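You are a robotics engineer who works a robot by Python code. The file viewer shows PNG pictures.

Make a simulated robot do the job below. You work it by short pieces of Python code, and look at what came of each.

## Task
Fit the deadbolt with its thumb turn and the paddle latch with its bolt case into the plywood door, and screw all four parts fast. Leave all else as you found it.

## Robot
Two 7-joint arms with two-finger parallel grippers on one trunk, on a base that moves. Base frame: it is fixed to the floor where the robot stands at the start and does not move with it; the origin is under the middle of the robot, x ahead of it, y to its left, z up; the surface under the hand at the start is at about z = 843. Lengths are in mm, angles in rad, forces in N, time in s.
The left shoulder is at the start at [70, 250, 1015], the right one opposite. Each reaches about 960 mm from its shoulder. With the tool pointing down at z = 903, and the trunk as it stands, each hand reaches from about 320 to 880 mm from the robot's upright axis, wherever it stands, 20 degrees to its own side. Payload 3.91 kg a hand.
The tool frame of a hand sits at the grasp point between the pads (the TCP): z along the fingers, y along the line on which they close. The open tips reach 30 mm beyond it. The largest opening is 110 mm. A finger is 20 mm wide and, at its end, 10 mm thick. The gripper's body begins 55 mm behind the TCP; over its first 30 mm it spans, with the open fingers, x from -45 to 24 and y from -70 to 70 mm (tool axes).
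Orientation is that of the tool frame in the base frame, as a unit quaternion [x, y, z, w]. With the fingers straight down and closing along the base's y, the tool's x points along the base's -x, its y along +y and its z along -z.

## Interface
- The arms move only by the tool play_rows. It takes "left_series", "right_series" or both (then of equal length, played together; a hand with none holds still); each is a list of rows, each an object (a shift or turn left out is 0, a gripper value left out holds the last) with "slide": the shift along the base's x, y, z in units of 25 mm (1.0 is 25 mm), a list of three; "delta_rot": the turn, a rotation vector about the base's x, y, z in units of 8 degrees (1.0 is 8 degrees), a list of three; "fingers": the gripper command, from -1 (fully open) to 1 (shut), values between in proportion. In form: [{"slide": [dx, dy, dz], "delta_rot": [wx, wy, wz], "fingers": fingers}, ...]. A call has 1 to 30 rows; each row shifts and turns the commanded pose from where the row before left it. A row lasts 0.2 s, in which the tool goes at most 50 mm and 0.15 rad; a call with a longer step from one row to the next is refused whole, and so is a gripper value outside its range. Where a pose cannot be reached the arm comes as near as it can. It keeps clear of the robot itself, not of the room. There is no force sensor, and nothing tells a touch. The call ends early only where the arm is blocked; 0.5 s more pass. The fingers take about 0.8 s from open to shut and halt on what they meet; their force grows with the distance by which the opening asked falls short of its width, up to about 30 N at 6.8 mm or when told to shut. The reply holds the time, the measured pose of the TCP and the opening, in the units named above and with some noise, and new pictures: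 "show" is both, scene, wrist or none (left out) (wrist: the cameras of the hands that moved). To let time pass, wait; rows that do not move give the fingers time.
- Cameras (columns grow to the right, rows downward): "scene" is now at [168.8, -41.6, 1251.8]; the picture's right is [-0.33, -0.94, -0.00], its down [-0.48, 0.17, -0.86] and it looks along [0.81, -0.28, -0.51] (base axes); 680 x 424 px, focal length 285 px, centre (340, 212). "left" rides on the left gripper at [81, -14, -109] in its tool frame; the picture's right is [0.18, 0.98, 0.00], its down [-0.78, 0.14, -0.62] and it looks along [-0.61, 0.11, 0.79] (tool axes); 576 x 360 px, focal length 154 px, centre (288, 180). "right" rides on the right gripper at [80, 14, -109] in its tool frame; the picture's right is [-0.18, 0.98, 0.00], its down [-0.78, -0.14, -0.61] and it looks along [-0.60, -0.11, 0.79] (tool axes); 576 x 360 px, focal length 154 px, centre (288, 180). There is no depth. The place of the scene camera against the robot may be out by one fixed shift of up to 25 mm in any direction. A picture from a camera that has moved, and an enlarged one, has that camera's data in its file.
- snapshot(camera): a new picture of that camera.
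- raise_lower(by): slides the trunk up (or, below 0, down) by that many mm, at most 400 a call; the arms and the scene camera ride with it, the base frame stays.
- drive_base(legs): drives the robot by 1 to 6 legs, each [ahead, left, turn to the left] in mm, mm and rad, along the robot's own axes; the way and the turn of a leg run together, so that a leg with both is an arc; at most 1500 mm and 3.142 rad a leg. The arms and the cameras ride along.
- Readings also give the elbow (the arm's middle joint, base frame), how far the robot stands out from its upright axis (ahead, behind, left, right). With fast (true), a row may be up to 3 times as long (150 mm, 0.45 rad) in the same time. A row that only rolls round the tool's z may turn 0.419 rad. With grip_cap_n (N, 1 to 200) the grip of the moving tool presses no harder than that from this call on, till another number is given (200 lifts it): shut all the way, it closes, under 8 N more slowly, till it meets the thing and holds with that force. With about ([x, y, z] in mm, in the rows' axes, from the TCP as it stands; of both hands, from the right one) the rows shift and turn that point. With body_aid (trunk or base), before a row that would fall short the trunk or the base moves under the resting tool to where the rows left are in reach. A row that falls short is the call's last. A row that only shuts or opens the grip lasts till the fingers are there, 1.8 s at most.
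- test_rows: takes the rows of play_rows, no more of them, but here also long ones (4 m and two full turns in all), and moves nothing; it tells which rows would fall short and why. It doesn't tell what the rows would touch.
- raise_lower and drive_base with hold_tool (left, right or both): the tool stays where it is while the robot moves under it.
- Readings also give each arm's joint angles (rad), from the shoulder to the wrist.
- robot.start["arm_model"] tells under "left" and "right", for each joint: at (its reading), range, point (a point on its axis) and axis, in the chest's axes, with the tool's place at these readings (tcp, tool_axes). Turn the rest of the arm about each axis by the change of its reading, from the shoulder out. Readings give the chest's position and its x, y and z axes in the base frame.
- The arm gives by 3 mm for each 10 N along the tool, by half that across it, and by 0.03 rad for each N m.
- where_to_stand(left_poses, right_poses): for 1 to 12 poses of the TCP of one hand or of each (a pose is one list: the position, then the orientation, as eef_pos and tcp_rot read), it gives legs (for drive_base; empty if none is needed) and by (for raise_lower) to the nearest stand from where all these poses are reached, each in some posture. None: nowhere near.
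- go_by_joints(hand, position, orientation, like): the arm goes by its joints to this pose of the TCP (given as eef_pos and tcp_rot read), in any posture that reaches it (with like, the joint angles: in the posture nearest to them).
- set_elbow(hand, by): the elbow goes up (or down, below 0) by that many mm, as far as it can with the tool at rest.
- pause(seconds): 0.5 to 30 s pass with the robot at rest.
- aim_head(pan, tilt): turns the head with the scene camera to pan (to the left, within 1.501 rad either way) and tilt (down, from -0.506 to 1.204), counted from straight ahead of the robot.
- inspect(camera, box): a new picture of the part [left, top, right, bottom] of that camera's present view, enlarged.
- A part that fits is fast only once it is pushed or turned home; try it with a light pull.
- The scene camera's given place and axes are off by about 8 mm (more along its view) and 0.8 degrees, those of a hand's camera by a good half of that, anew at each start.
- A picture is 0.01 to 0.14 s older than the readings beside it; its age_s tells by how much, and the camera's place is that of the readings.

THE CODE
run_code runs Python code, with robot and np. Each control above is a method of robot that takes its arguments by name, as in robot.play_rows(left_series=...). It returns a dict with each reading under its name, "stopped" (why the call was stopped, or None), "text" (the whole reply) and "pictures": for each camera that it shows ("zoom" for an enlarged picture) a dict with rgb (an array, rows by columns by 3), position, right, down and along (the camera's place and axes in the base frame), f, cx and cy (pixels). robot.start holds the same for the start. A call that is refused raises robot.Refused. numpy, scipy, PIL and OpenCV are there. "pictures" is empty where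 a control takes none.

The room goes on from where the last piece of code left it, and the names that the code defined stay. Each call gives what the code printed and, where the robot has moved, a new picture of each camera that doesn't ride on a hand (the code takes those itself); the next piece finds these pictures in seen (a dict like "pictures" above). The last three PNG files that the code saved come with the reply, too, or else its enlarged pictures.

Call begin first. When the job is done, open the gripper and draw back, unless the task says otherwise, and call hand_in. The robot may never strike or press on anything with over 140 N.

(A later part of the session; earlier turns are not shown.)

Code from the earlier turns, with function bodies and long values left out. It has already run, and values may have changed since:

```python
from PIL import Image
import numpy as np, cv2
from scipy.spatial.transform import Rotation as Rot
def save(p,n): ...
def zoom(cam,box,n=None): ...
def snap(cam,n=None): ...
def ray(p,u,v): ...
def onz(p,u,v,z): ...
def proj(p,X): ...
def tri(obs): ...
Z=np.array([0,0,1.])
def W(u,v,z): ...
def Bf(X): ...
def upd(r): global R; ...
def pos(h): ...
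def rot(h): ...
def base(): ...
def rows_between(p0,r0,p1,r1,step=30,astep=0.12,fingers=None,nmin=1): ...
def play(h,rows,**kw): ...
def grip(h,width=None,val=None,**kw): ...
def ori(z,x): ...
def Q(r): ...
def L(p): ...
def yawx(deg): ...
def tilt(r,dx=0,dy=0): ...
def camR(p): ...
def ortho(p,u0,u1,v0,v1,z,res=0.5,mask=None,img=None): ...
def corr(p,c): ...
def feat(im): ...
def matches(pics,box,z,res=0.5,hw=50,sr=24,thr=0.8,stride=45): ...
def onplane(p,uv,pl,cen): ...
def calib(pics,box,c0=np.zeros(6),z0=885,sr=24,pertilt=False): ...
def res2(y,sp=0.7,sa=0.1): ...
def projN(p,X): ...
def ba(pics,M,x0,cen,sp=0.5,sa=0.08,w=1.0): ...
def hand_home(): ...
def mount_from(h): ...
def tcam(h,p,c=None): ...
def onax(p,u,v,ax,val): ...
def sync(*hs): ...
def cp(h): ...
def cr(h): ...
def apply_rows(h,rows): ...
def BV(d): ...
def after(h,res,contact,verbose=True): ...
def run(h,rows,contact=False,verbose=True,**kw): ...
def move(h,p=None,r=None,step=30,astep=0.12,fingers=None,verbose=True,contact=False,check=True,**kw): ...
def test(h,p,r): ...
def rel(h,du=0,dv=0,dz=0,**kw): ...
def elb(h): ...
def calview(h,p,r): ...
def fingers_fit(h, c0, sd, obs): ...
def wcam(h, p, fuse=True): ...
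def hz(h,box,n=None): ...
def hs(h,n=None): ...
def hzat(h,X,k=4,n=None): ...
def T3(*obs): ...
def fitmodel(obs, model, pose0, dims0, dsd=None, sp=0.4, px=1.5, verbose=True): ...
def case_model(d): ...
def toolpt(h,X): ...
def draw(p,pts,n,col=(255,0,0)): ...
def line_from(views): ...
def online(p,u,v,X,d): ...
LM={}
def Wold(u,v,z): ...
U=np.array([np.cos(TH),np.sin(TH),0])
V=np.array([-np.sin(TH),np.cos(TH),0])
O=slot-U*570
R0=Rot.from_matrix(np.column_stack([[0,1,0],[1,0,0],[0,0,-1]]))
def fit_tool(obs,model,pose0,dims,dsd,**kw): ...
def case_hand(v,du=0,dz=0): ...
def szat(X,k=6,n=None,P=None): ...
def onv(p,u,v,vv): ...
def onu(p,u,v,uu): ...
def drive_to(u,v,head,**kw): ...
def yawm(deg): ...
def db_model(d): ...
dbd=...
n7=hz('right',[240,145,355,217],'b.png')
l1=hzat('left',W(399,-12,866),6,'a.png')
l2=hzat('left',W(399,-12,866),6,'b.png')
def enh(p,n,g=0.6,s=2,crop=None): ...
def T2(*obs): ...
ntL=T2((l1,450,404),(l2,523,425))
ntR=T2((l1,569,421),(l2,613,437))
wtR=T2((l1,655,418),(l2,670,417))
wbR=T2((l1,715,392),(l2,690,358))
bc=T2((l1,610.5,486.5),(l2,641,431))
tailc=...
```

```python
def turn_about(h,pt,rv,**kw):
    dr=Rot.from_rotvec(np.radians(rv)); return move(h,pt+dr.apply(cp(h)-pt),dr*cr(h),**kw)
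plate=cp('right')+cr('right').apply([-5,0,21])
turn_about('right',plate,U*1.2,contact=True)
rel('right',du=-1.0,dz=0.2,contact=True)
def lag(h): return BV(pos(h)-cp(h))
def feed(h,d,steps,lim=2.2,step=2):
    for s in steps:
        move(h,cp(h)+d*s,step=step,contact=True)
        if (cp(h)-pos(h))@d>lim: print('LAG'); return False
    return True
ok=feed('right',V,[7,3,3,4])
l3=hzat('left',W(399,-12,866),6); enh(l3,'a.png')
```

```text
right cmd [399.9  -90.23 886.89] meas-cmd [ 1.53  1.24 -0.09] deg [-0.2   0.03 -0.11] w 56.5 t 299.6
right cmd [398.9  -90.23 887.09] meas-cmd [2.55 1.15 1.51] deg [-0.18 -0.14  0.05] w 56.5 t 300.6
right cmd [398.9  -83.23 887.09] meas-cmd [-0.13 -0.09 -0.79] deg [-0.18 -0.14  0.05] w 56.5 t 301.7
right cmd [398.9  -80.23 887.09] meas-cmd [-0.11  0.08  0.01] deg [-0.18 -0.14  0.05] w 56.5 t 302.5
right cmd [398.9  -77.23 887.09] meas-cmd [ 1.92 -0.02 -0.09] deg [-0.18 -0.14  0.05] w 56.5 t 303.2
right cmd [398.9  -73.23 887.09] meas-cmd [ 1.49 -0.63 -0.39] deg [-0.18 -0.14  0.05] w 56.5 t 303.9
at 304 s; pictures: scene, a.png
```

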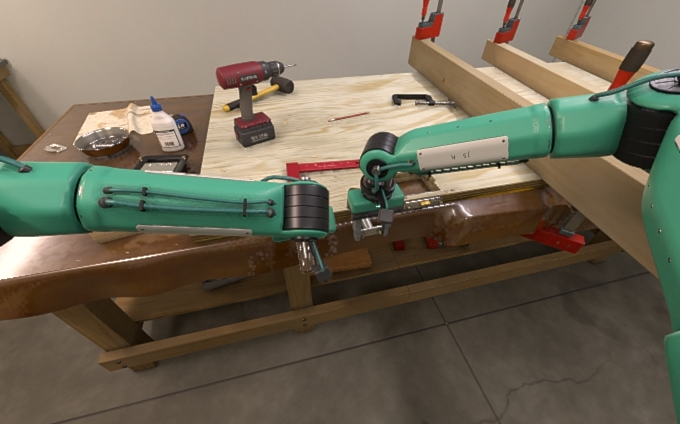

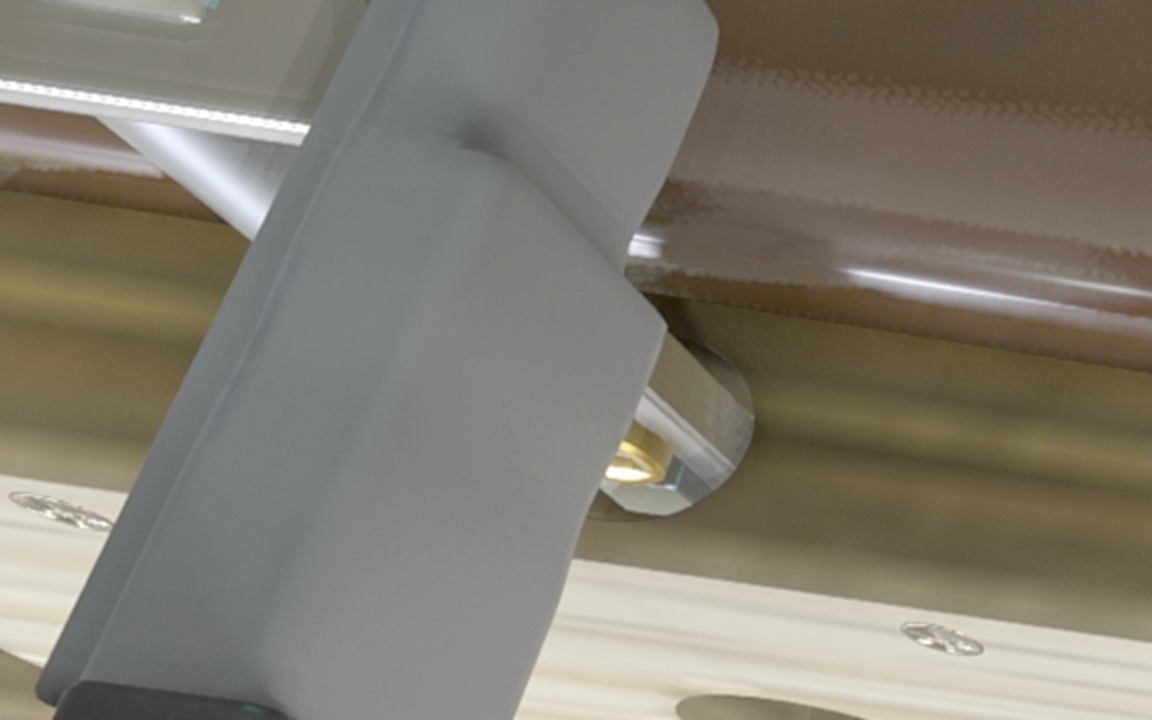

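```python
ok=feed('right',V,[8,8,8])
n9=hz('right',[250,165,346,225]); enh(n9,'a.png')
```

```text
right cmd [398.9  -65.23 887.09] meas-cmd [ 0.42  1.98 -1.19] deg [-0.18 -0.14  0.05] w 56.5 t 305.2
right cmd [398.9  -57.23 887.09] meas-cmd [ 1.42 -0.27  0.31] deg [-0.18 -0.13 -0.11] w 56.5 t 306.4
right cmd [398.9  -49.23 887.09] meas-cmd [ 0.07 -0.18 -0.19] deg [-0.18 -0.14  0.05] w 56.5 t 307.6
at 308 s; pictures: scene, a.png
```

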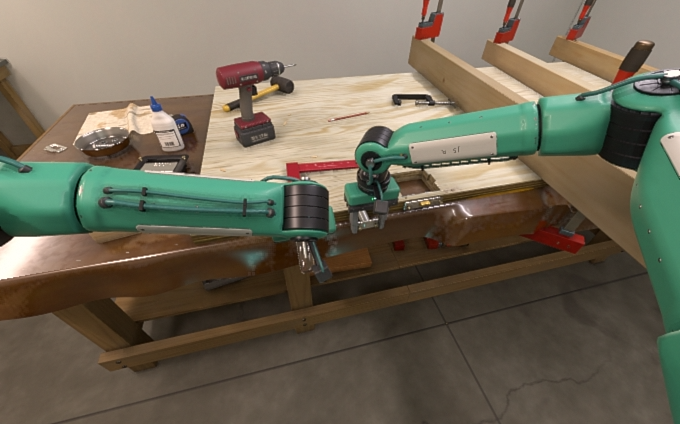

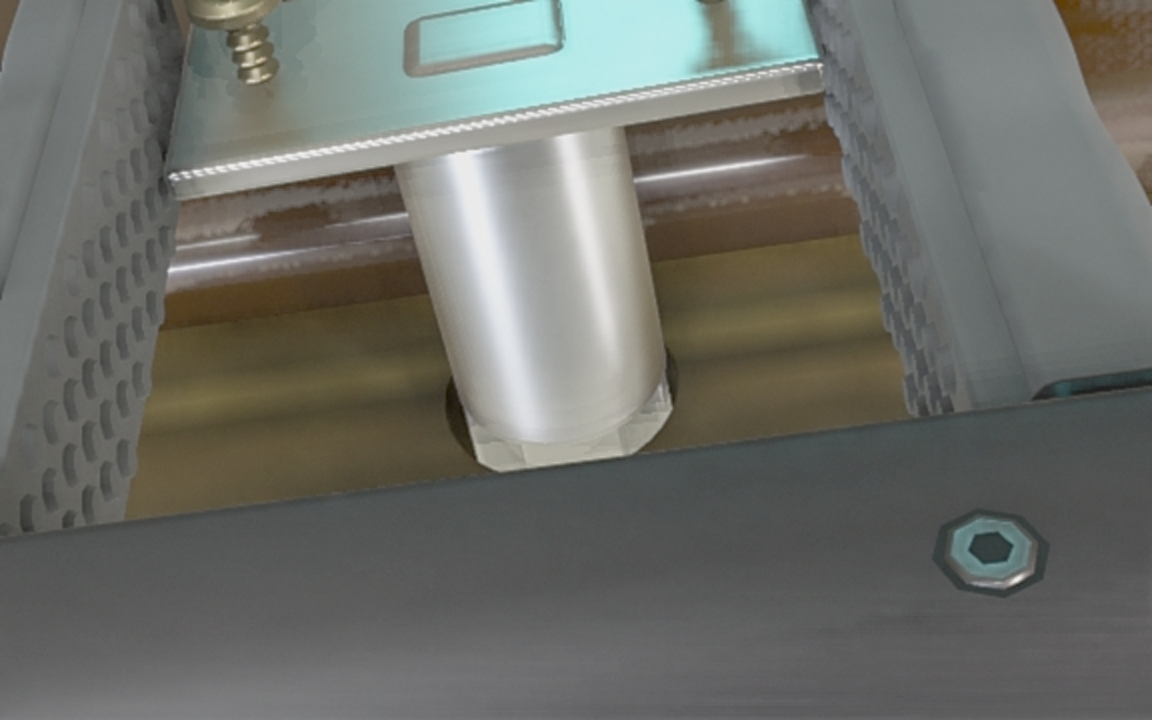

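```python
ok=feed('right',V,[4,3,3,6,8,8,4])
n10=hz('right',[240,145,355,217]); enh(n10,'a.png',s=1.5); szat(W(399,10,866),6,'b.png')
```

```text
right cmd [398.9  -45.23 887.09] meas-cmd [ 0.34  3.05 -0.99] deg [-0.09 -0.21 -0.11] w 56.5 t 308.5
right cmd [398.9  -42.23 887.09] meas-cmd [0.43 1.5  0.41] deg [-0.18 -0.14  0.05] w 56.5 t 309.1
right cmd [398.9  -39.23 887.09] meas-cmd [-1.63  1.43 -0.29] deg [-0.25 -0.22 -0.11] w 56.5 t 310.0
right cmd [398.9  -33.23 887.09] meas-cmd [ 0.77  0.86 -1.19] deg [-0.18 -0.13 -0.2 ] w 56.5 t 311.3
right cmd [398.9  -25.23 887.09] meas-cmd [ 0.1   1.11 -0.79] deg [-0.32 -0.31 -0.11] w 56.5 t 312.4
right cmd [398.9  -17.23 887.09] meas-cmd [ 0.53  1.49 -1.09] deg [-0.34 -0.15  0.05] w 56.5 t 313.6
right cmd [398.9  -13.23 887.09] meas-cmd [ 0.76  1.12 -0.89] deg [-0.18 -0.13 -0.2 ] w 56.5 t 314.5
at 314 s; pictures: scene, a.png, b.png
```

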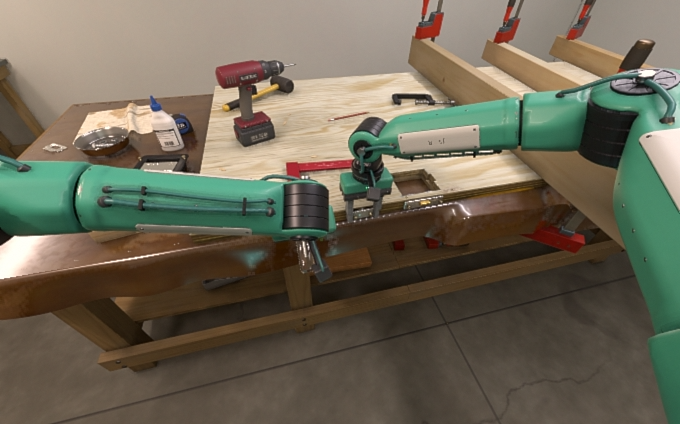

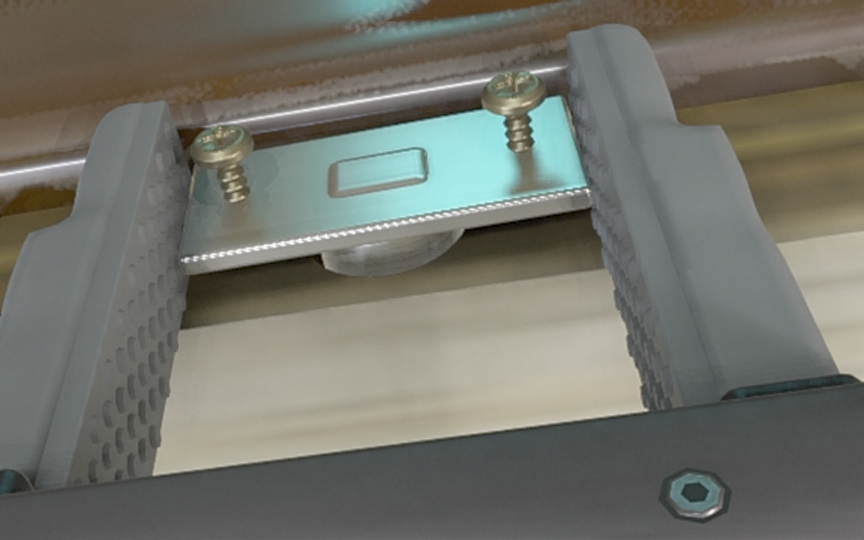

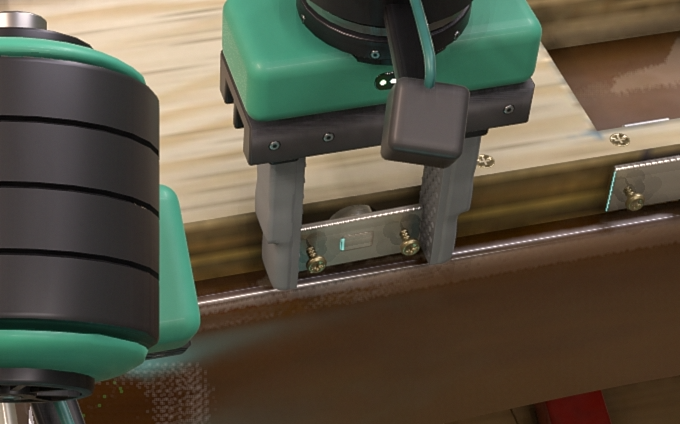

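```python
feed('right',V,[1.5])
grip('right',width=70)
rel('right',dz=30,dv=-2,step=8)
move('right',W(399,-34,917),ori(-Z,-V),fingers=1-2*1/110)
move('right',W(399,-34,886),ori(-Z,-V),step=8)
n11=hz('right',[240,145,355,217],'a.png'); szat(W(399,10,866),6,'b.png')
```

```text
right cmd [398.9  -11.73 887.09] meas-cmd [ 0.8  -0.06 -0.59] deg [-0.41 -0.24 -0.2 ] w 56.5 t 314.8
right width 70.5
right cmd [398.9  -13.73 917.09] meas-cmd [-0.51  3.7  -0.69] deg [ 0.29  0.08 -0.11] w 70.5 t 316.8
right cmd [399. -34. 917.] meas-cmd [-1.99  2.08 -0.9 ] deg [-0.11  0.23  0.08] w 0.0 t 317.7
right cmd [399. -34. 886.] meas-cmd [ 0.37 -0.27 -0.9 ] deg [-0.09  0.07  0.08] w 0.0 t 318.9
at 319 s; pictures: scene, a.png, b.png
```

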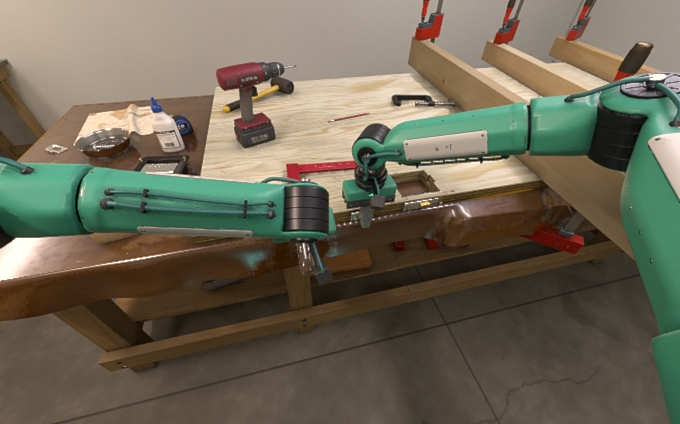

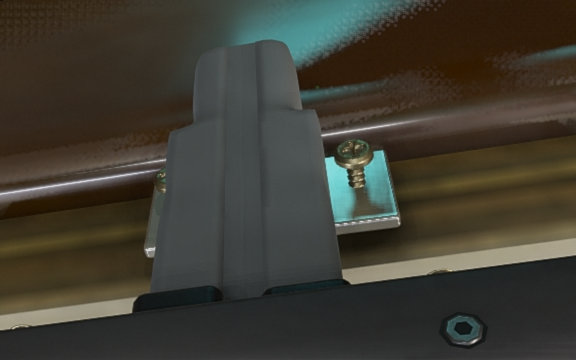

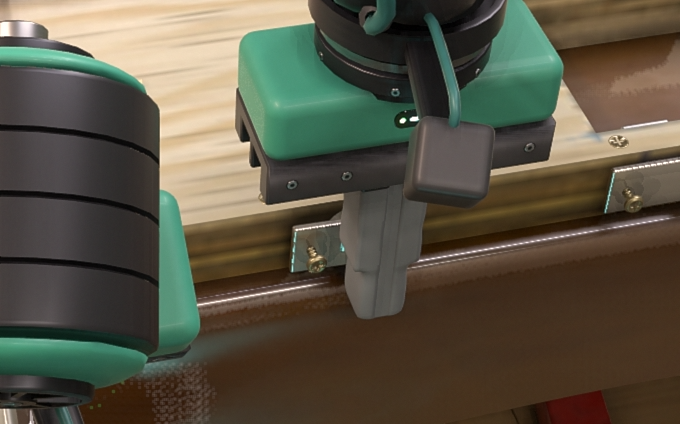

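```python
for v in (-21,-16,-13,-11,-10):
    move('right',W(399,v,886),step=1.5,contact=True)
move('right',W(399,-34,886),step=5)
move('right',W(399,-34,940),fingers=-1)
move('right',W(413,75,930))
n12=hzat('right',W(399,0,875),5,'a.png')
move('right',W(413,139,930))
n13=hzat('right',W(399,59,875),6,'b.png')
```

```text
right cmd [399. -21. 886.] meas-cmd [-0.71 -0.31 -0.2 ] deg [-0.09  0.22  0.07] w 0.0 t 320.9
right cmd [399. -16. 886.] meas-cmd [-0.44 -0.44  1.2 ] deg [-0.09  0.22  0.07] w 0.0 t 321.9
right cmd [399. -13. 886.] meas-cmd [ 0.62 -1.26 -0.2 ] deg [-0.23  0.04  0.07] w 0.0 t 322.6
right cmd [399. -11. 886.] meas-cmd [ 0.7  -3.14 -0.2 ] deg [-0.55  0.01  0.23] w 0.0 t 323.1
right cmd [399. -10. 886.] meas-cmd [ 0.68 -4.05 -0.1 ] deg [-0.8   0.06  0.15] w 0.0 t 323.4
right cmd [399. -34. 886.] meas-cmd [ 0.92  0.46 -0.2 ] deg [0.   0.15 0.07] w 0.0 t 324.8
right cmd [399. -34. 940.] meas-cmd [0.22 1.33 1.2 ] deg [-0.14 -0.06 -0.11] w 109.6 t 325.6
right cmd [413.  75. 930.] meas-cmd [0.66 2.   0.5 ] deg [-0.29  0.1   0.07] w 109.6 t 326.9
right cmd [413. 139. 930.] meas-cmd [ 1.64 -0.59  0.3 ] deg [-0.07  0.09  0.06] w 109.6 t 328.0
at 328 s; pictures: scene, a.png, b.png
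```

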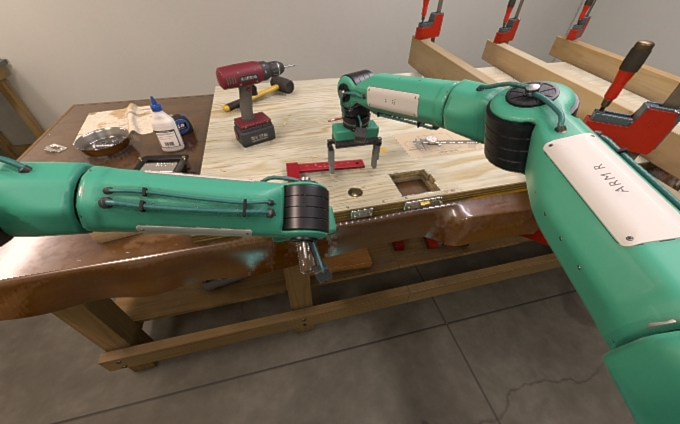

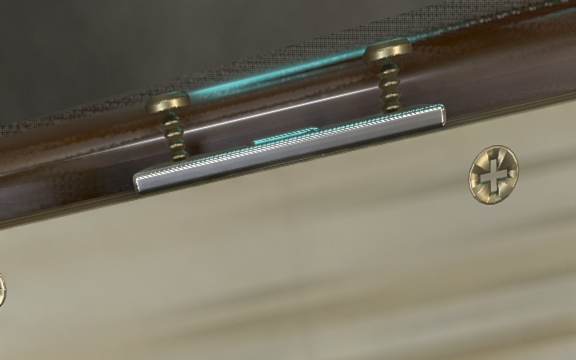

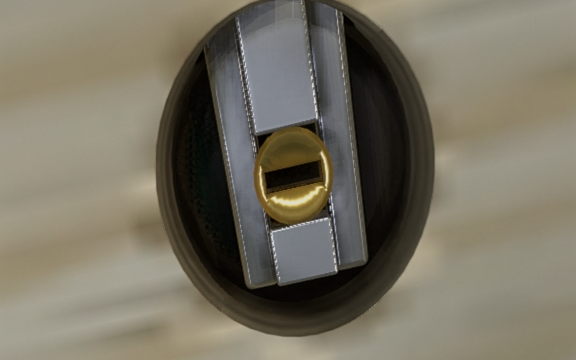

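```python
for uv in [(265,172),(318,161),(321,181),(267,192),(293,176)]: print(Bf(onz(n13,*uv,871)))
print('hole',[Bf(onz(n13,*uv,883.7)) for uv in [(157,175),(435,160),(295,337)]])
print('D',Bf(onz(n12,494,175,883.7)),Bf(n13['position']))
hub=onz(n13,293,176,871)
move('right',W(440,60,1000)); n14=hzat('right',W(399,59,875),6,'a.png')
move('left',W(200,-110,1000),ori(-Z,-V))
move('left',W(-20,-170,1130),ori(-Z,-V))
move('right',W(400,-100,1130),ori(-Z,-V))
r=drive_to(-330,-560,np.pi/2)
r=upd(robot.aim_head(pan=-0.35,tilt=0.65)); G8=r['pictures']['scene']; elb('left'); elb('right')
```

```text
[403.49  57.07 871.  ]
[395.19  57.2  871.  ]
[395.11  59.77 871.  ]
[403.66  59.63 871.  ]
[399.3   58.36 871.  ]
hole [array([418.72,  54.14, 883.7 ]), array([379.16,  59.66, 883.7 ]), array([402.69,  78.3 , 883.7 ])]
D [364.24   5.78 883.7 ] [ 401.62   50.84 1047.01]
right cmd [ 440.   60. 1000.] meas-cmd [-0.27 -0.77  1.7 ] deg [ 0.03  0.   -0.11] w 109.6 t 329.3
left cmd [ 200. -110. 1000.] meas-cmd [ 0.55  0.28 -0.5 ] deg [-0.31 -0.2   0.08] w 25.8 t 330.9
left cmd [ -20. -170. 1130.] meas-cmd [ 0.23  1.86 -0.7 ] deg [-0.    0.    0.24] w 25.8 t 333.2
right cmd [ 400. -100. 1130.] meas-cmd [-0.75  1.74  0.1 ] deg [-0.09  0.07 -0.08] w 109.6 t 335.2
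base [-333.98 -559.7     0.  ] 1.559
left joints [1.845, 0.848, -1.431, 1.998, 1.881, -1.801, 1.199] elbow [-867.69 -216.72 1231.8 ]
right joints [2.143, 0.742, -1.887, 1.782, -1.152, 1.569, -2.166] elbow [ 177.33 -231.22 1312.1 ]
at 340 s; pictures: scene, a.png
```

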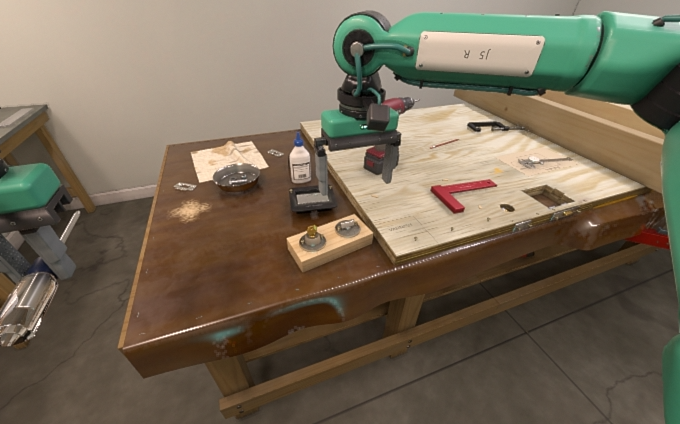

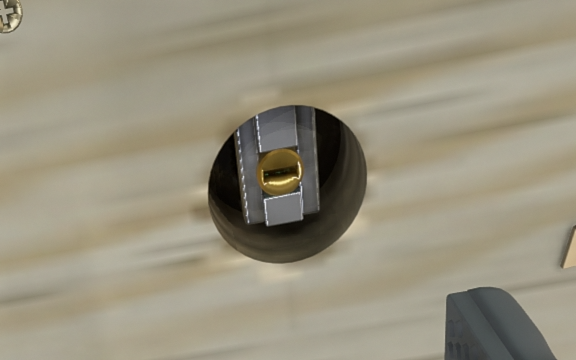

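```python
print(T3((n13,293,176),(n14,281,172)))
tt=Bf(onz(G8,347,228,890)); pd=Bf(onz(G8,312,199,880)); print(tt,pd)
move('right',W(tt[0],tt[1]+10,1010),ori(-Z,-V)); elb('right')
hs('right','a.png'); t1=hzat('right',W(tt[0]-20,tt[1],890),3,'b.png')
```

```text
[399.6   58.42 871.56] [0.31, 0.31]
[1331.82 -608.47  871.56]
[-74.08 127.14 890.  ] [-119.19  300.53  880.  ]
right cmd [ -74.08  137.14 1010.  ] meas-cmd [ 3.66 -1.1  -0.1 ] deg [-0.07 -0.09 -0.24] w 109.6 t 341.8
right joints [1.874, 0.623, -1.944, 1.358, -1.292, 1.438, -2.477] elbow [ 141.38 -170.37 1244.2 ]
at 342 s; pictures: scene, a.png, b.png
```

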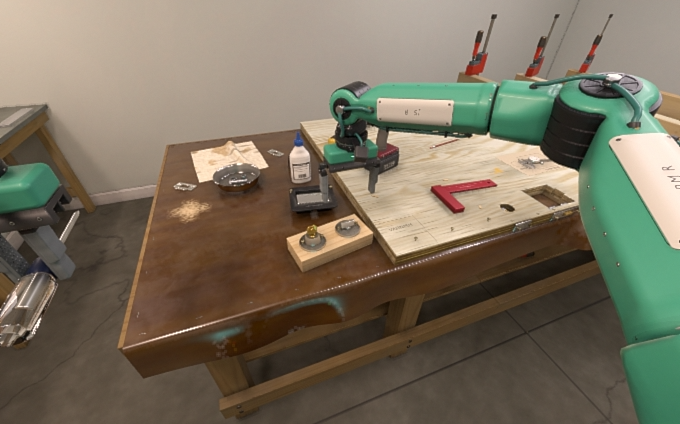

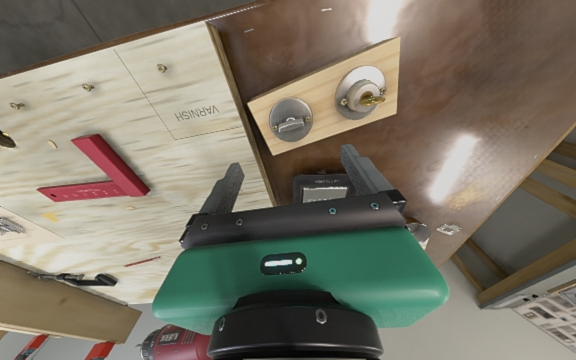

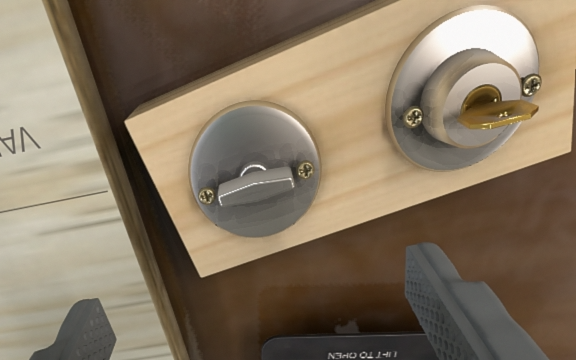

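```python
tc=onz(t1,256,169,888); print(Bf(tc))
move('right',tc+Z*95,ori(-Z,-U)); elb('right')
t2=hzat('right',tc+Z*10,6,'a.png')
move('right',tc+Z*75+V*40,tilt(ori(-Z,-V),0,-25)); t3=hzat('right',tc+Z*10,6,'b.png')
```

```text
[-77.45 119.4  888.  ]
right cmd [-77.45 119.4  983.  ] meas-cmd [-1.83  1.82  0.8 ] deg [-0.34 -0.04  0.09] w 109.6 t 345.0
right joints [1.943, 0.607, -2.108, 1.435, -1.215, 1.312, -0.883] elbow [ 135.88 -173.3  1265.2 ]
right cmd [-77.45 159.4  963.  ] meas-cmd [-0.66 -0.68  1.4 ] deg [-0.04  0.13  0.4 ] w 109.6 t 348.3
at 348 s; pictures: scene, a.png, b.png
```

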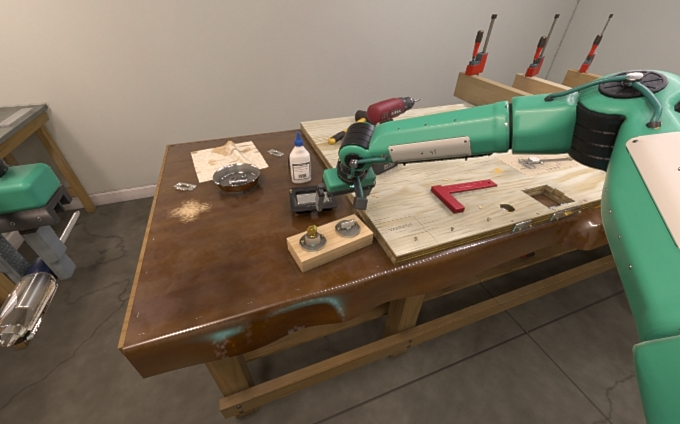

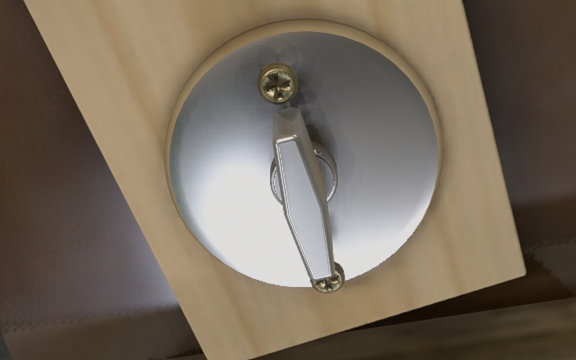

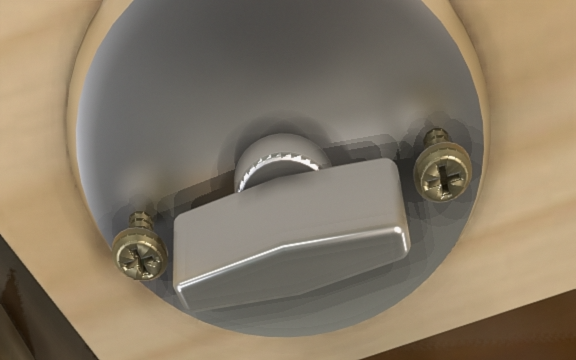

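```python
s1=T3((t1,306,171),(t2,278,83),(t3,445,180)); s2=T3((t1,207,196),(t2,328,278),(t3,141,261))
w=[T3((t2,276,141),(t3,403,229)),T3((t2,298,138),(t3,408,257)),T3((t2,311,281),(t3,177,287)),T3((t2,333,277),(t3,188,310)),T3((t2,286,211),(t3,289,244)),T3((t2,326,204),(t3,305,291))]
blk=T3((t1,201,277),(t2,526,276))
wc=np.mean(w[:4],axis=0); wd=(w[2]+w[3]-w[0]-w[1]); wd[2]=0; wd/=np.linalg.norm(wd); print('centre',Bf(wc),BV(wd),Bf((s1+s2)/2),BV((s2-s1)/np.linalg.norm(s2-s1)),np.linalg.norm(s2-s1))
print([Bf(onz(t2,*uv,blk[2])) for uv in [(165,155),(441,148),(303,18)]])
```

```text
[-100.64  120.67  902.29] [0.38, 0.1, 0.42]
[-51.81 123.86 902.33] [0.61, 0.31, 0.43]
[-92.83 118.89 913.98] [0.03, 0.03]
[-92.91 123.48 914.31] [0.17, 0.17]
[-58.59 120.77 914.34] [0.04, 0.04]
[-58.49 125.84 913.59] [0.14, 0.14]
[-76.36 118.12 913.28] [0.08, 0.08]
[-76.67 126.93 913.1 ] [0.22, 0.22]
[-35.14 174.29 887.72] [0.58, 0.58]
centre [-75.7  122.24 914.05] [1.   0.06 0.  ] [-76.23 122.26 902.31] [1.   0.07 0.  ] 48.92855377648401
[array([-83.81,  89.91, 887.72]), array([-73.71, 155.37, 887.72]), array([-108.89,  127.76,  887.72])]
at 348 s; pictures: none, as the robot has not moved
```

```python
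wc2=(wc+(s1+s2)/2)/2; wc2[2]=914
rg=ori(-Z,-wd); pg=np.array([wc2[0],wc2[1],925.5])
move('right',pg+Z*60,ori(-Z,-V))
move('right',pg+Z*28,rg,fingers=1-2*30/110)
t4=hz('right',[245,125,341,185],'a.png')
```

```text
right cmd [-75.97 122.25 985.5 ] meas-cmd [-0.46 -0.   -0.2 ] deg [0.07 0.09 0.33] w 109.6 t 350.3
right cmd [-75.97 122.25 953.5 ] meas-cmd [ 0.33 -0.85 -0.5 ] deg [-0.11 -0.02  0.12] w 29.6 t 353.3
at 353 s; pictures: scene, a.png
```

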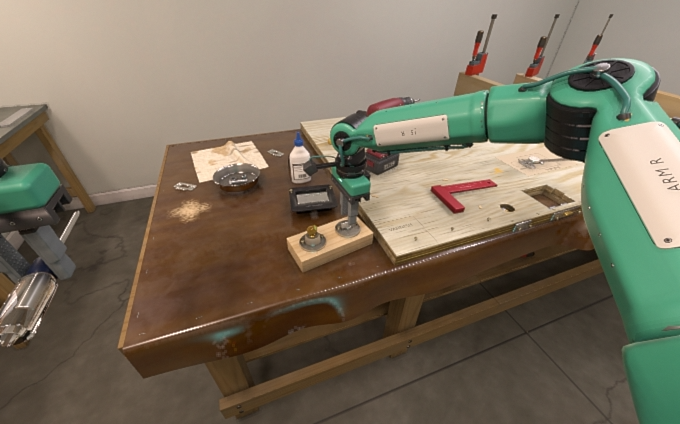

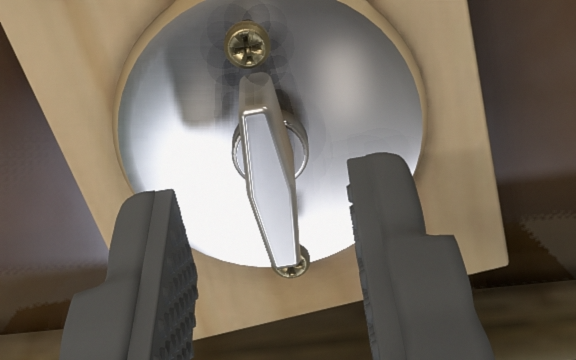

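```python
pts=np.array([onax(t4['tool'],*uv,2,39.5) for uv in [(241,112),(266,109),(274,267),(298,264)]]); print(pts,pts.mean(0))
c=pts.mean(0); pg=pg+rg.apply([c[0]*0.7,c[1],0])
move('right',pg,rg,step=6,contact=True)
grip('right',val=1)
t5=hz('right',[245,135,341,195],'a.png')
feed('right',Z,[5,10,15,20],step=4)
t6=hz('right',[245,135,341,195],'b.png'); szat(cp('right')-Z*40,6,'c.png')
```

```text
[[ 17.79  -1.89  39.5 ]
 [ 17.53   2.65  39.5 ]
 [-16.56  -1.8   39.5 ]
 [-16.73   3.11  39.5 ]] [ 0.51  0.52 39.5 ]
right cmd [-76.35 122.75 925.5 ] meas-cmd [-0.58  0.41 -0.4 ] deg [-0.02  0.11  0.23] w 29.6 t 355.2
right width 14.7
right cmd [-76.35 122.75 930.5 ] meas-cmd [-0.07 -1.01  0.1 ] deg [-0.13  0.1  -0.11] w 14.7 t 356.6
right cmd [-76.35 122.75 940.5 ] meas-cmd [-1.75 -0.35 -0.  ] deg [-0.13  0.1  -0.11] w 14.7 t 357.6
right cmd [-76.35 122.75 955.5 ] meas-cmd [-0.35  0.77  1.  ] deg [-0.13  0.1  -0.11] w 14.7 t 358.9
right cmd [-76.35 122.75 975.5 ] meas-cmd [-1.14 -0.32  0.8 ] deg [-0.13  0.1  -0.11] w 14.7 t 360.3
at 360 s; pictures: scene, a.png, b.png, c.png
```

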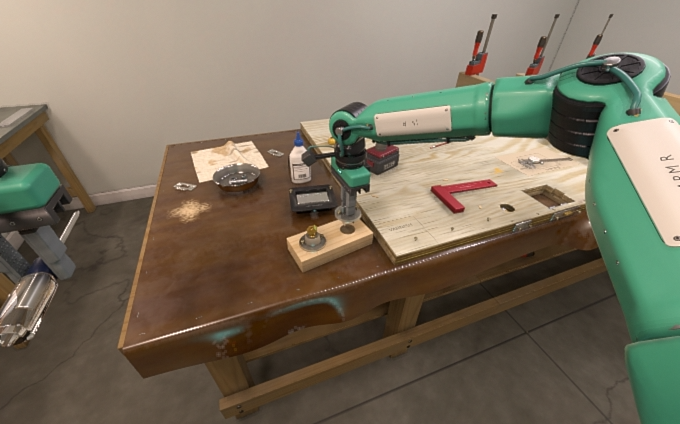

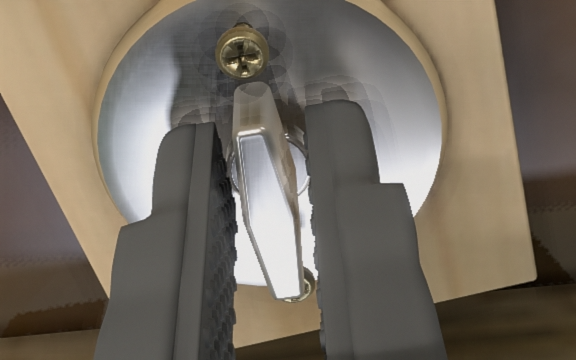

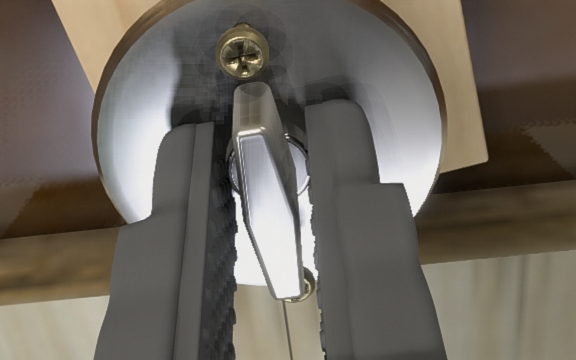

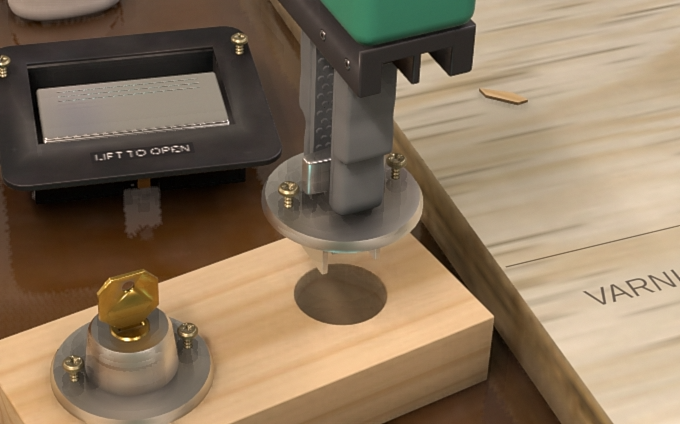

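```python
feed('right',-Z,[25,10,8,4,3],step=3)
grip('right',width=26)
rel('right',dz=4.5,contact=True)
grip('right',val=1)
t5=hz('right',[245,135,341,195],'a.png')
feed('right',Z,[5,10,15,20],step=4)
t6=hz('right',[245,135,341,195],'b.png'); szat(cp('right')-Z*40,6,'c.png')
```

```text
right cmd [-76.35 122.75 950.5 ] meas-cmd [-1.21 -0.95  0.7 ] deg [-0.13  0.1  -0.11] w 14.7 t 362.6
right cmd [-76.35 122.75 940.5 ] meas-cmd [-1.45  0.64  0.1 ] deg [-0.13  0.1   0.  ] w 14.6 t 363.7
right cmd [-76.35 122.75 932.5 ] meas-cmd [-0.16  0.81 -1.2 ] deg [-0.13  0.1  -0.11] w 14.6 t 364.6
right cmd [-76.35 122.75 928.5 ] meas-cmd [ 0.29 -0.32  0.8 ] deg [-0.13  0.1  -0.11] w 14.6 t 365.5
right cmd [-76.35 122.75 925.5 ] meas-cmd [-1.33 -0.87  0.2 ] deg [-0.13  0.1  -0.11] w 14.6 t 366.2
right width 25.6
right cmd [-76.35 122.75 930.  ] meas-cmd [-2.27  0.66  0.9 ] deg [ 0.14 -0.21 -0.23] w 25.6 t 367.4
right width 8.5
right cmd [-76.35 122.75 935.  ] meas-cmd [-1.46 -2.13 -1.  ] deg [ 0.14 -0.21 -0.23] w 8.5 t 368.7
right cmd [-76.35 122.75 945.  ] meas-cmd [-0.68 -1.96 -1.  ] deg [ 0.03 -0.23 -0.23] w 8.5 t 369.8
right cmd [-76.35 122.75 960.  ] meas-cmd [ 0.2  -1.77 -0.8 ] deg [ 0.02 -0.11 -0.23] w 8.5 t 371.1
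right cmd [-76.35 122.75 980.  ] meas-cmd [-0.15 -1.13  1.1 ] deg [ 0.13 -0.1  -0.23] w 8.5 t 372.6
at 373 s; pictures: scene, a.png, b.png, c.png
```

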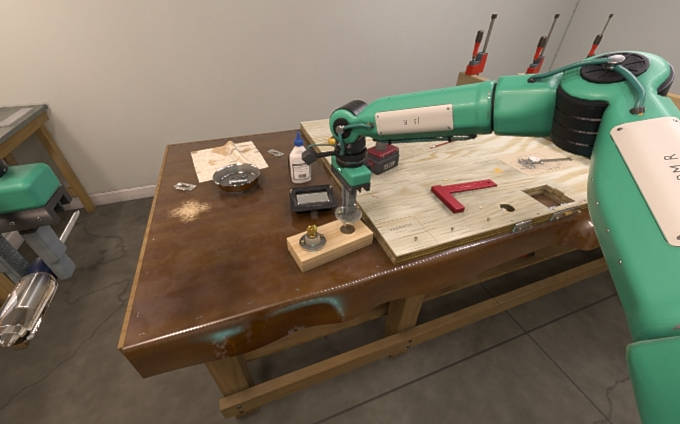

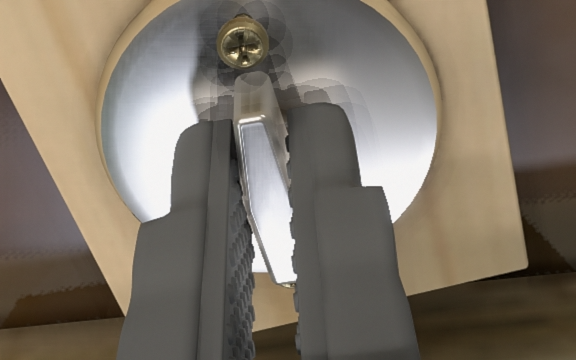

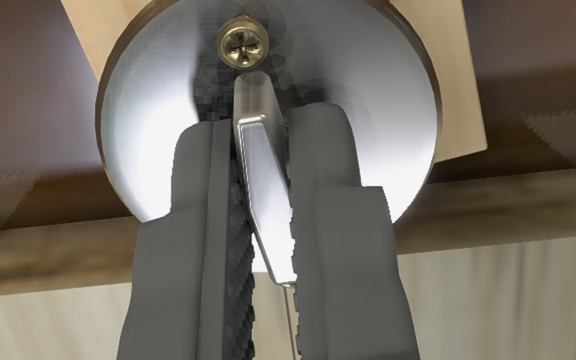

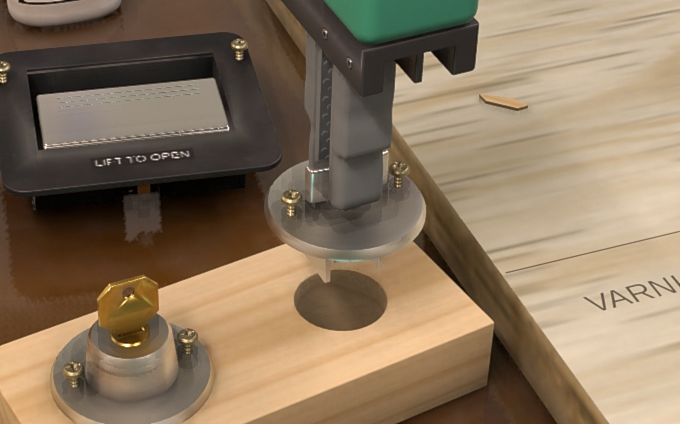

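```python
move('right',W(-80,0,1130),ori(-Z,-U),step=25)
r=drive_to(150,-660,np.pi/2)
r=upd(robot.aim_head(pan=-0.3,tilt=0.7))
move('right',W(399,58,1030),ori(-Z,-U),step=25); elb('right')
move('left',W(230,-110,1020),ori(-Z,-V))
move('left',W(290,-60,965),tilt(ori(-Z,-V),0,-50)); elb('left')
hs('left','a.png'); l1=hzat('left',W(399,58,975),6,'b.png')
```

```text
right cmd [ -80.   -0. 1130.] meas-cmd [-2.26  0.74  0.  ] deg [ 0.11  0.01 -0.03] w 8.5 t 374.6
base [ 142.54 -656.92    0.  ] 1.577
right cmd [ 399.   58. 1030.] meas-cmd [-1.35 -0.55  2.3 ] deg [ 0.11  0.01 -0.14] w 8.5 t 381.0
right joints [1.993, 0.555, -2.124, 1.281, -1.136, 1.382, -0.979] elbow [ 583.29 -264.67 1285.6 ]
left cmd [ 230. -110. 1020.] meas-cmd [ 0.53  0.76 -3.3 ] deg [0.14 0.18 0.33] w 25.8 t 383.7
left cmd [290. -60. 965.] meas-cmd [-1.38  1.35 -0.5 ] deg [-0.04 -0.02 -0.37] w 25.8 t 385.9
left joints [1.726, -0.075, -1.89, 1.651, 0.826, -1.424, 1.894] elbow [ -64.24 -194.69 1210.8 ]
at 386 s; pictures: scene, a.png, b.png
```

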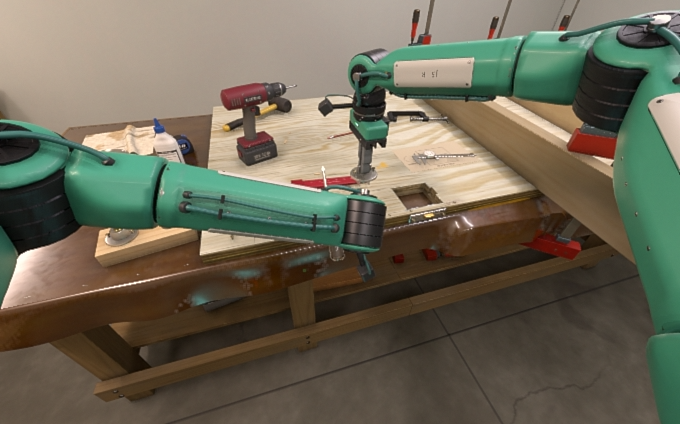

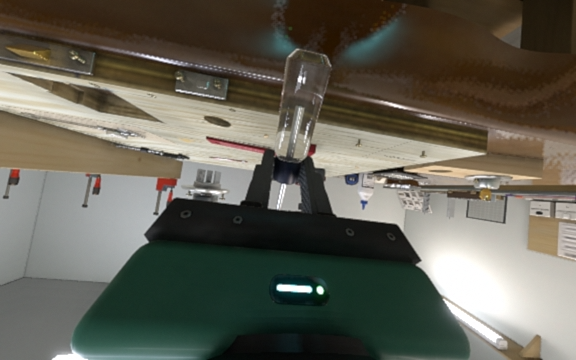

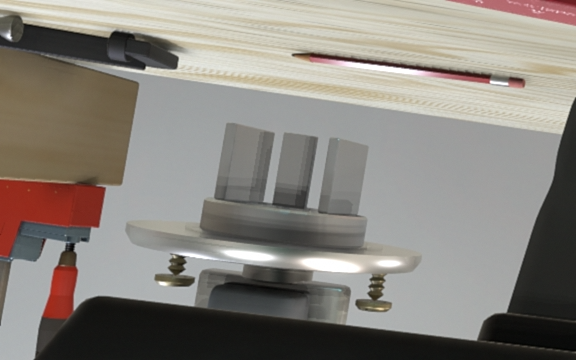

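```python
move('right',W(399.5,58,958),ori(-Z,-U),step=15)
move('left',W(305,-45,955),tilt(ori(-Z,-V),0,-50))
l1=hzat('left',W(399,58,898),6); enh(l1,'a.png',g=0.8)
move('left',W(175,-10,965),tilt(ori(-Z,-V),0,-50))
l2=hzat('left',W(399,58,898),6); enh(l2,'b.png',g=0.8)
t7=hz('right',[225,120,369,210],'c.png')
```

```text
right cmd [399.5  58.  958. ] meas-cmd [-1.7  -1.23  0.5 ] deg [ 0.1   0.13 -0.14] w 8.5 t 387.5
left cmd [305. -45. 955.] meas-cmd [-2.77  1.39  0.1 ] deg [-0.2   0.12  0.05] w 25.8 t 388.2
left cmd [175. -10. 965.] meas-cmd [ 0.78 -0.31  2.5 ] deg [-0.2   0.12  0.05] w 25.8 t 389.7
at 390 s; pictures: scene, a.png, b.png, c.png
```

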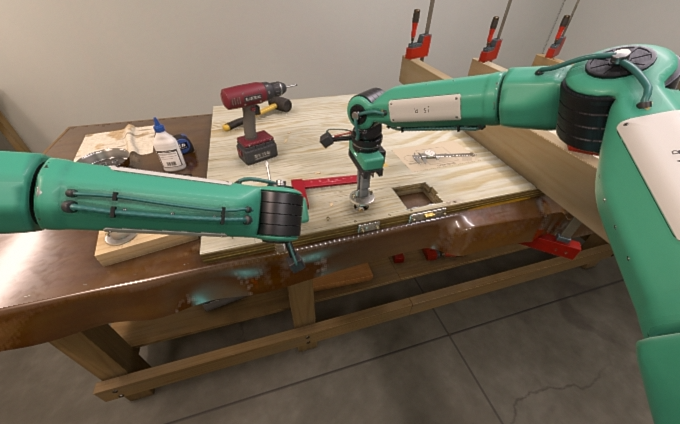

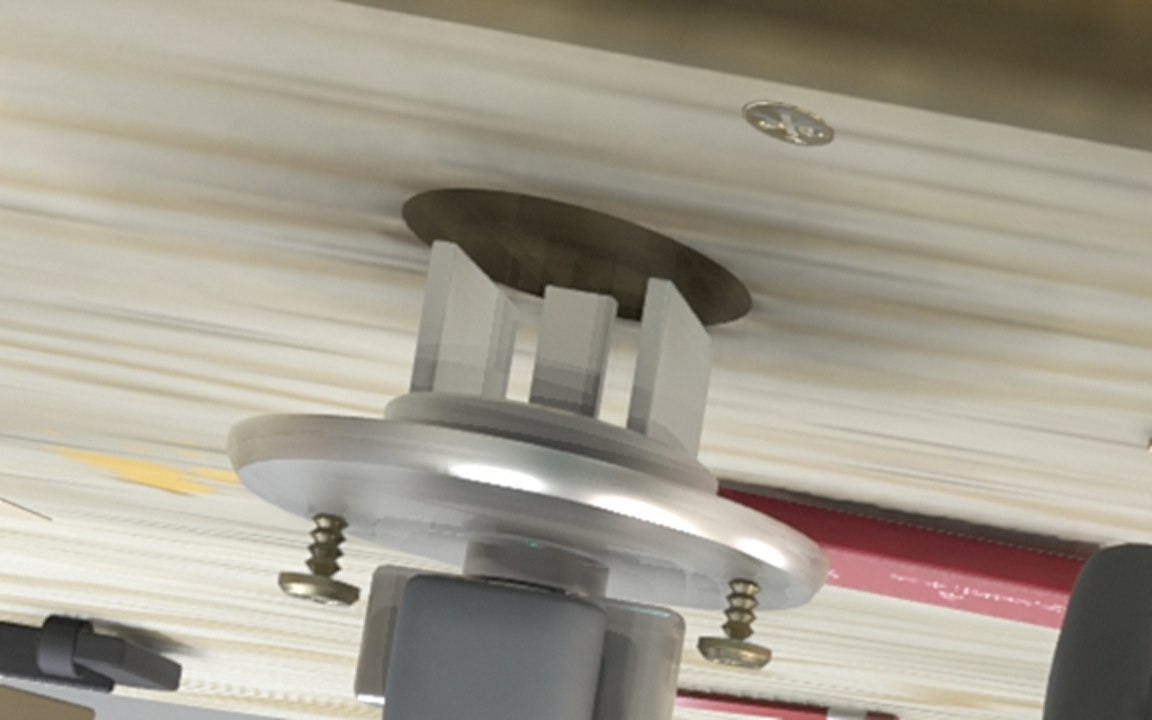

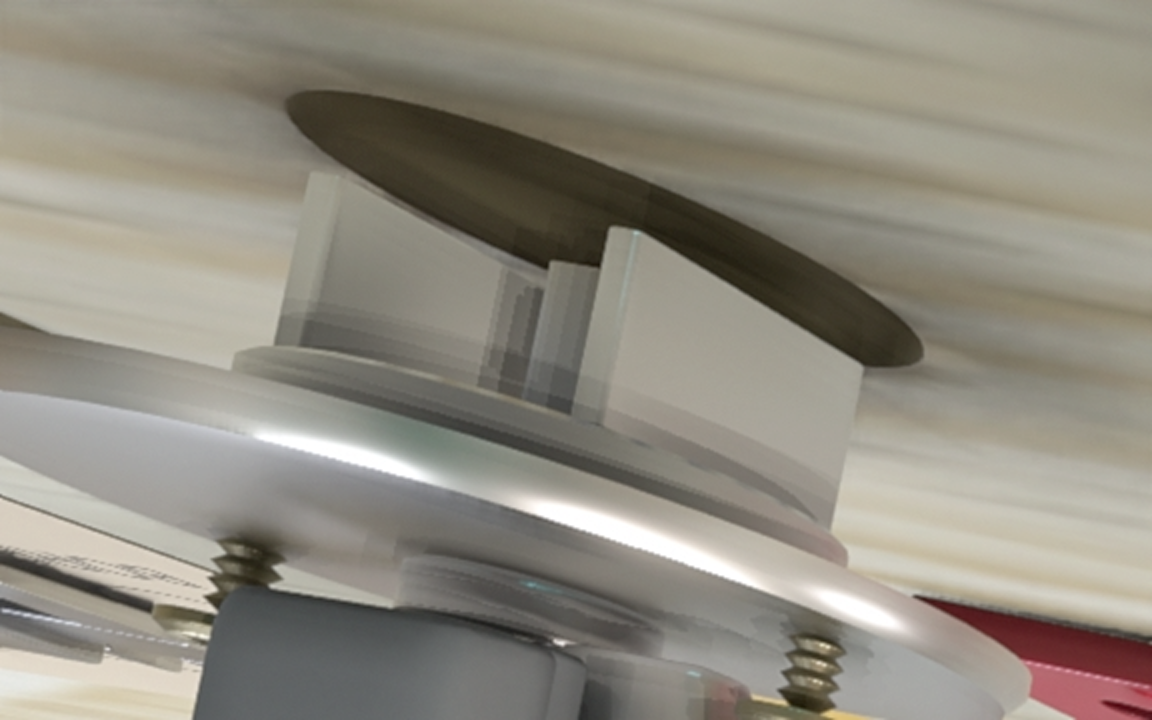

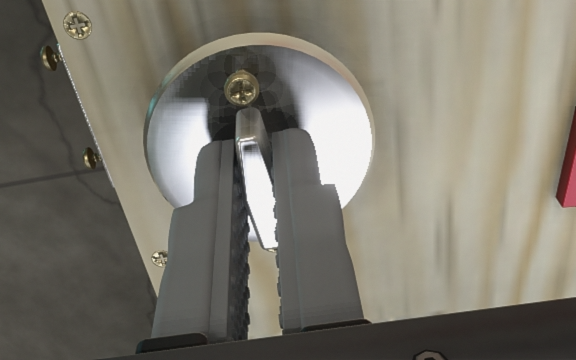

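```python
Ao=T2((l1,433,241),(l2,310,172));Ai=T2((l1,456,243),(l2,342,175));Sp=T2((l1,547,286),(l2,550,262));Bi=T2((l1,648,279),(l2,610,226));Bo=T2((l1,671,281),(l2,639,231));Bfo=T2((l1,712,336),(l2,863,366))
def circ_from_tangents(obs,z0):
    # obs: (pic,left uv,right uv) extremes of a level circle; returns centre from bisector rays
    o_=[]
    for p,a,b in obs:
        o,da=ray(p,*a);_,db=ray(p,*b);d=da+db;X=o+d;o_.append((p,*proj(p,o+d*100)))
    X,e=tri(o_); rr=[np.linalg.norm(np.cross(X-ray(p,*a)[0],ray(p,*a)[1])) for p,a,b in obs]; print(Bf(X),e,'r',np.round(rr,2)); return X
h2=lambda a:(a[0]/2,a[1]/2)
hc=circ_from_tangents([(l1,h2((402,212)),h2((752,303))),(l2,h2((286,108)),h2((923,352)))],884)
bo=circ_from_tangents([(l1,h2((385,412)),h2((719,490))),(l2,h2((232,365)),h2((848,555)))],910)
ro=circ_from_tangents([(l1,h2((226,442)),h2((829,572)))]*1+[(l2,h2((232,365)),h2((848,555)))],910) if False else None
lc=(Ao+Bfo)/2; print('lug centre',Bf(lc),'minus hole',BV(lc-hc),'boss-hole',BV(bo-hc))
print('yaw',np.degrees(np.arctan2(*BV(Ao-Bo)[[1,0]])),np.degrees(np.arctan2(*BV(Bfo-Bo)[[1,0]]))-90, 'roll',BV(Ao-Bo),BV(Bfo-Bo))
```

```text
[412.34  46.14 889.24] [0.45, 0.45]
[409.79  46.11 888.99] [0.46, 0.46]
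[402.57  55.82 889.19] [0.38, 0.38]
[387.94  46.08 889.16] [0.56, 0.56]
[385.25  45.78 889.13] [0.45, 0.45]
[385.93  68.21 888.39] [0.05, 0.05]
[400.26  59.84 883.82] [0.35, 0.35] r [20.2  20.17]
[398.34  56.41 908.87] [0.61, 0.61] r [18.88 18.67]
lug centre [399.13  57.18 888.81] minus hole [-1.13 -2.67  5.  ] boss-hole [-1.92 -3.43 25.05]
yaw 0.7669945875043384 -1.729905095469789 roll [27.09  0.36  0.11] [ 0.68 22.43 -0.74]
at 390 s; pictures: none, as the robot has not moved
```

```python
rel('right',du=1.5,dv=2.8,contact=True)
rel('right',dz=-7,step=2,contact=True)
l2=hzat('left',W(399,58,893),6); enh(l2,'b.png',g=0.8)
move('left',W(305,-45,955),tilt(ori(-Z,-V),0,-50))
l1=hzat('left',W(399,58,893),6); enh(l1,'a.png',g=0.8)
```

```text
right cmd [400.43  60.39 958.17] meas-cmd [-0.67 -0.43 -1.47] deg [ 0.07  0.08 -0.09] w 8.5 t 390.1
right cmd [400.43  60.39 951.17] meas-cmd [-1.05  1.33  4.13] deg [ 0.08 -0.03 -0.09] w 8.5 t 391.0
left cmd [305. -45. 955.] meas-cmd [0.33 0.32 0.4 ] deg [0.02 0.15 0.24] w 25.8 t 392.5
at 392 s; pictures: scene, b.png, a.png
```

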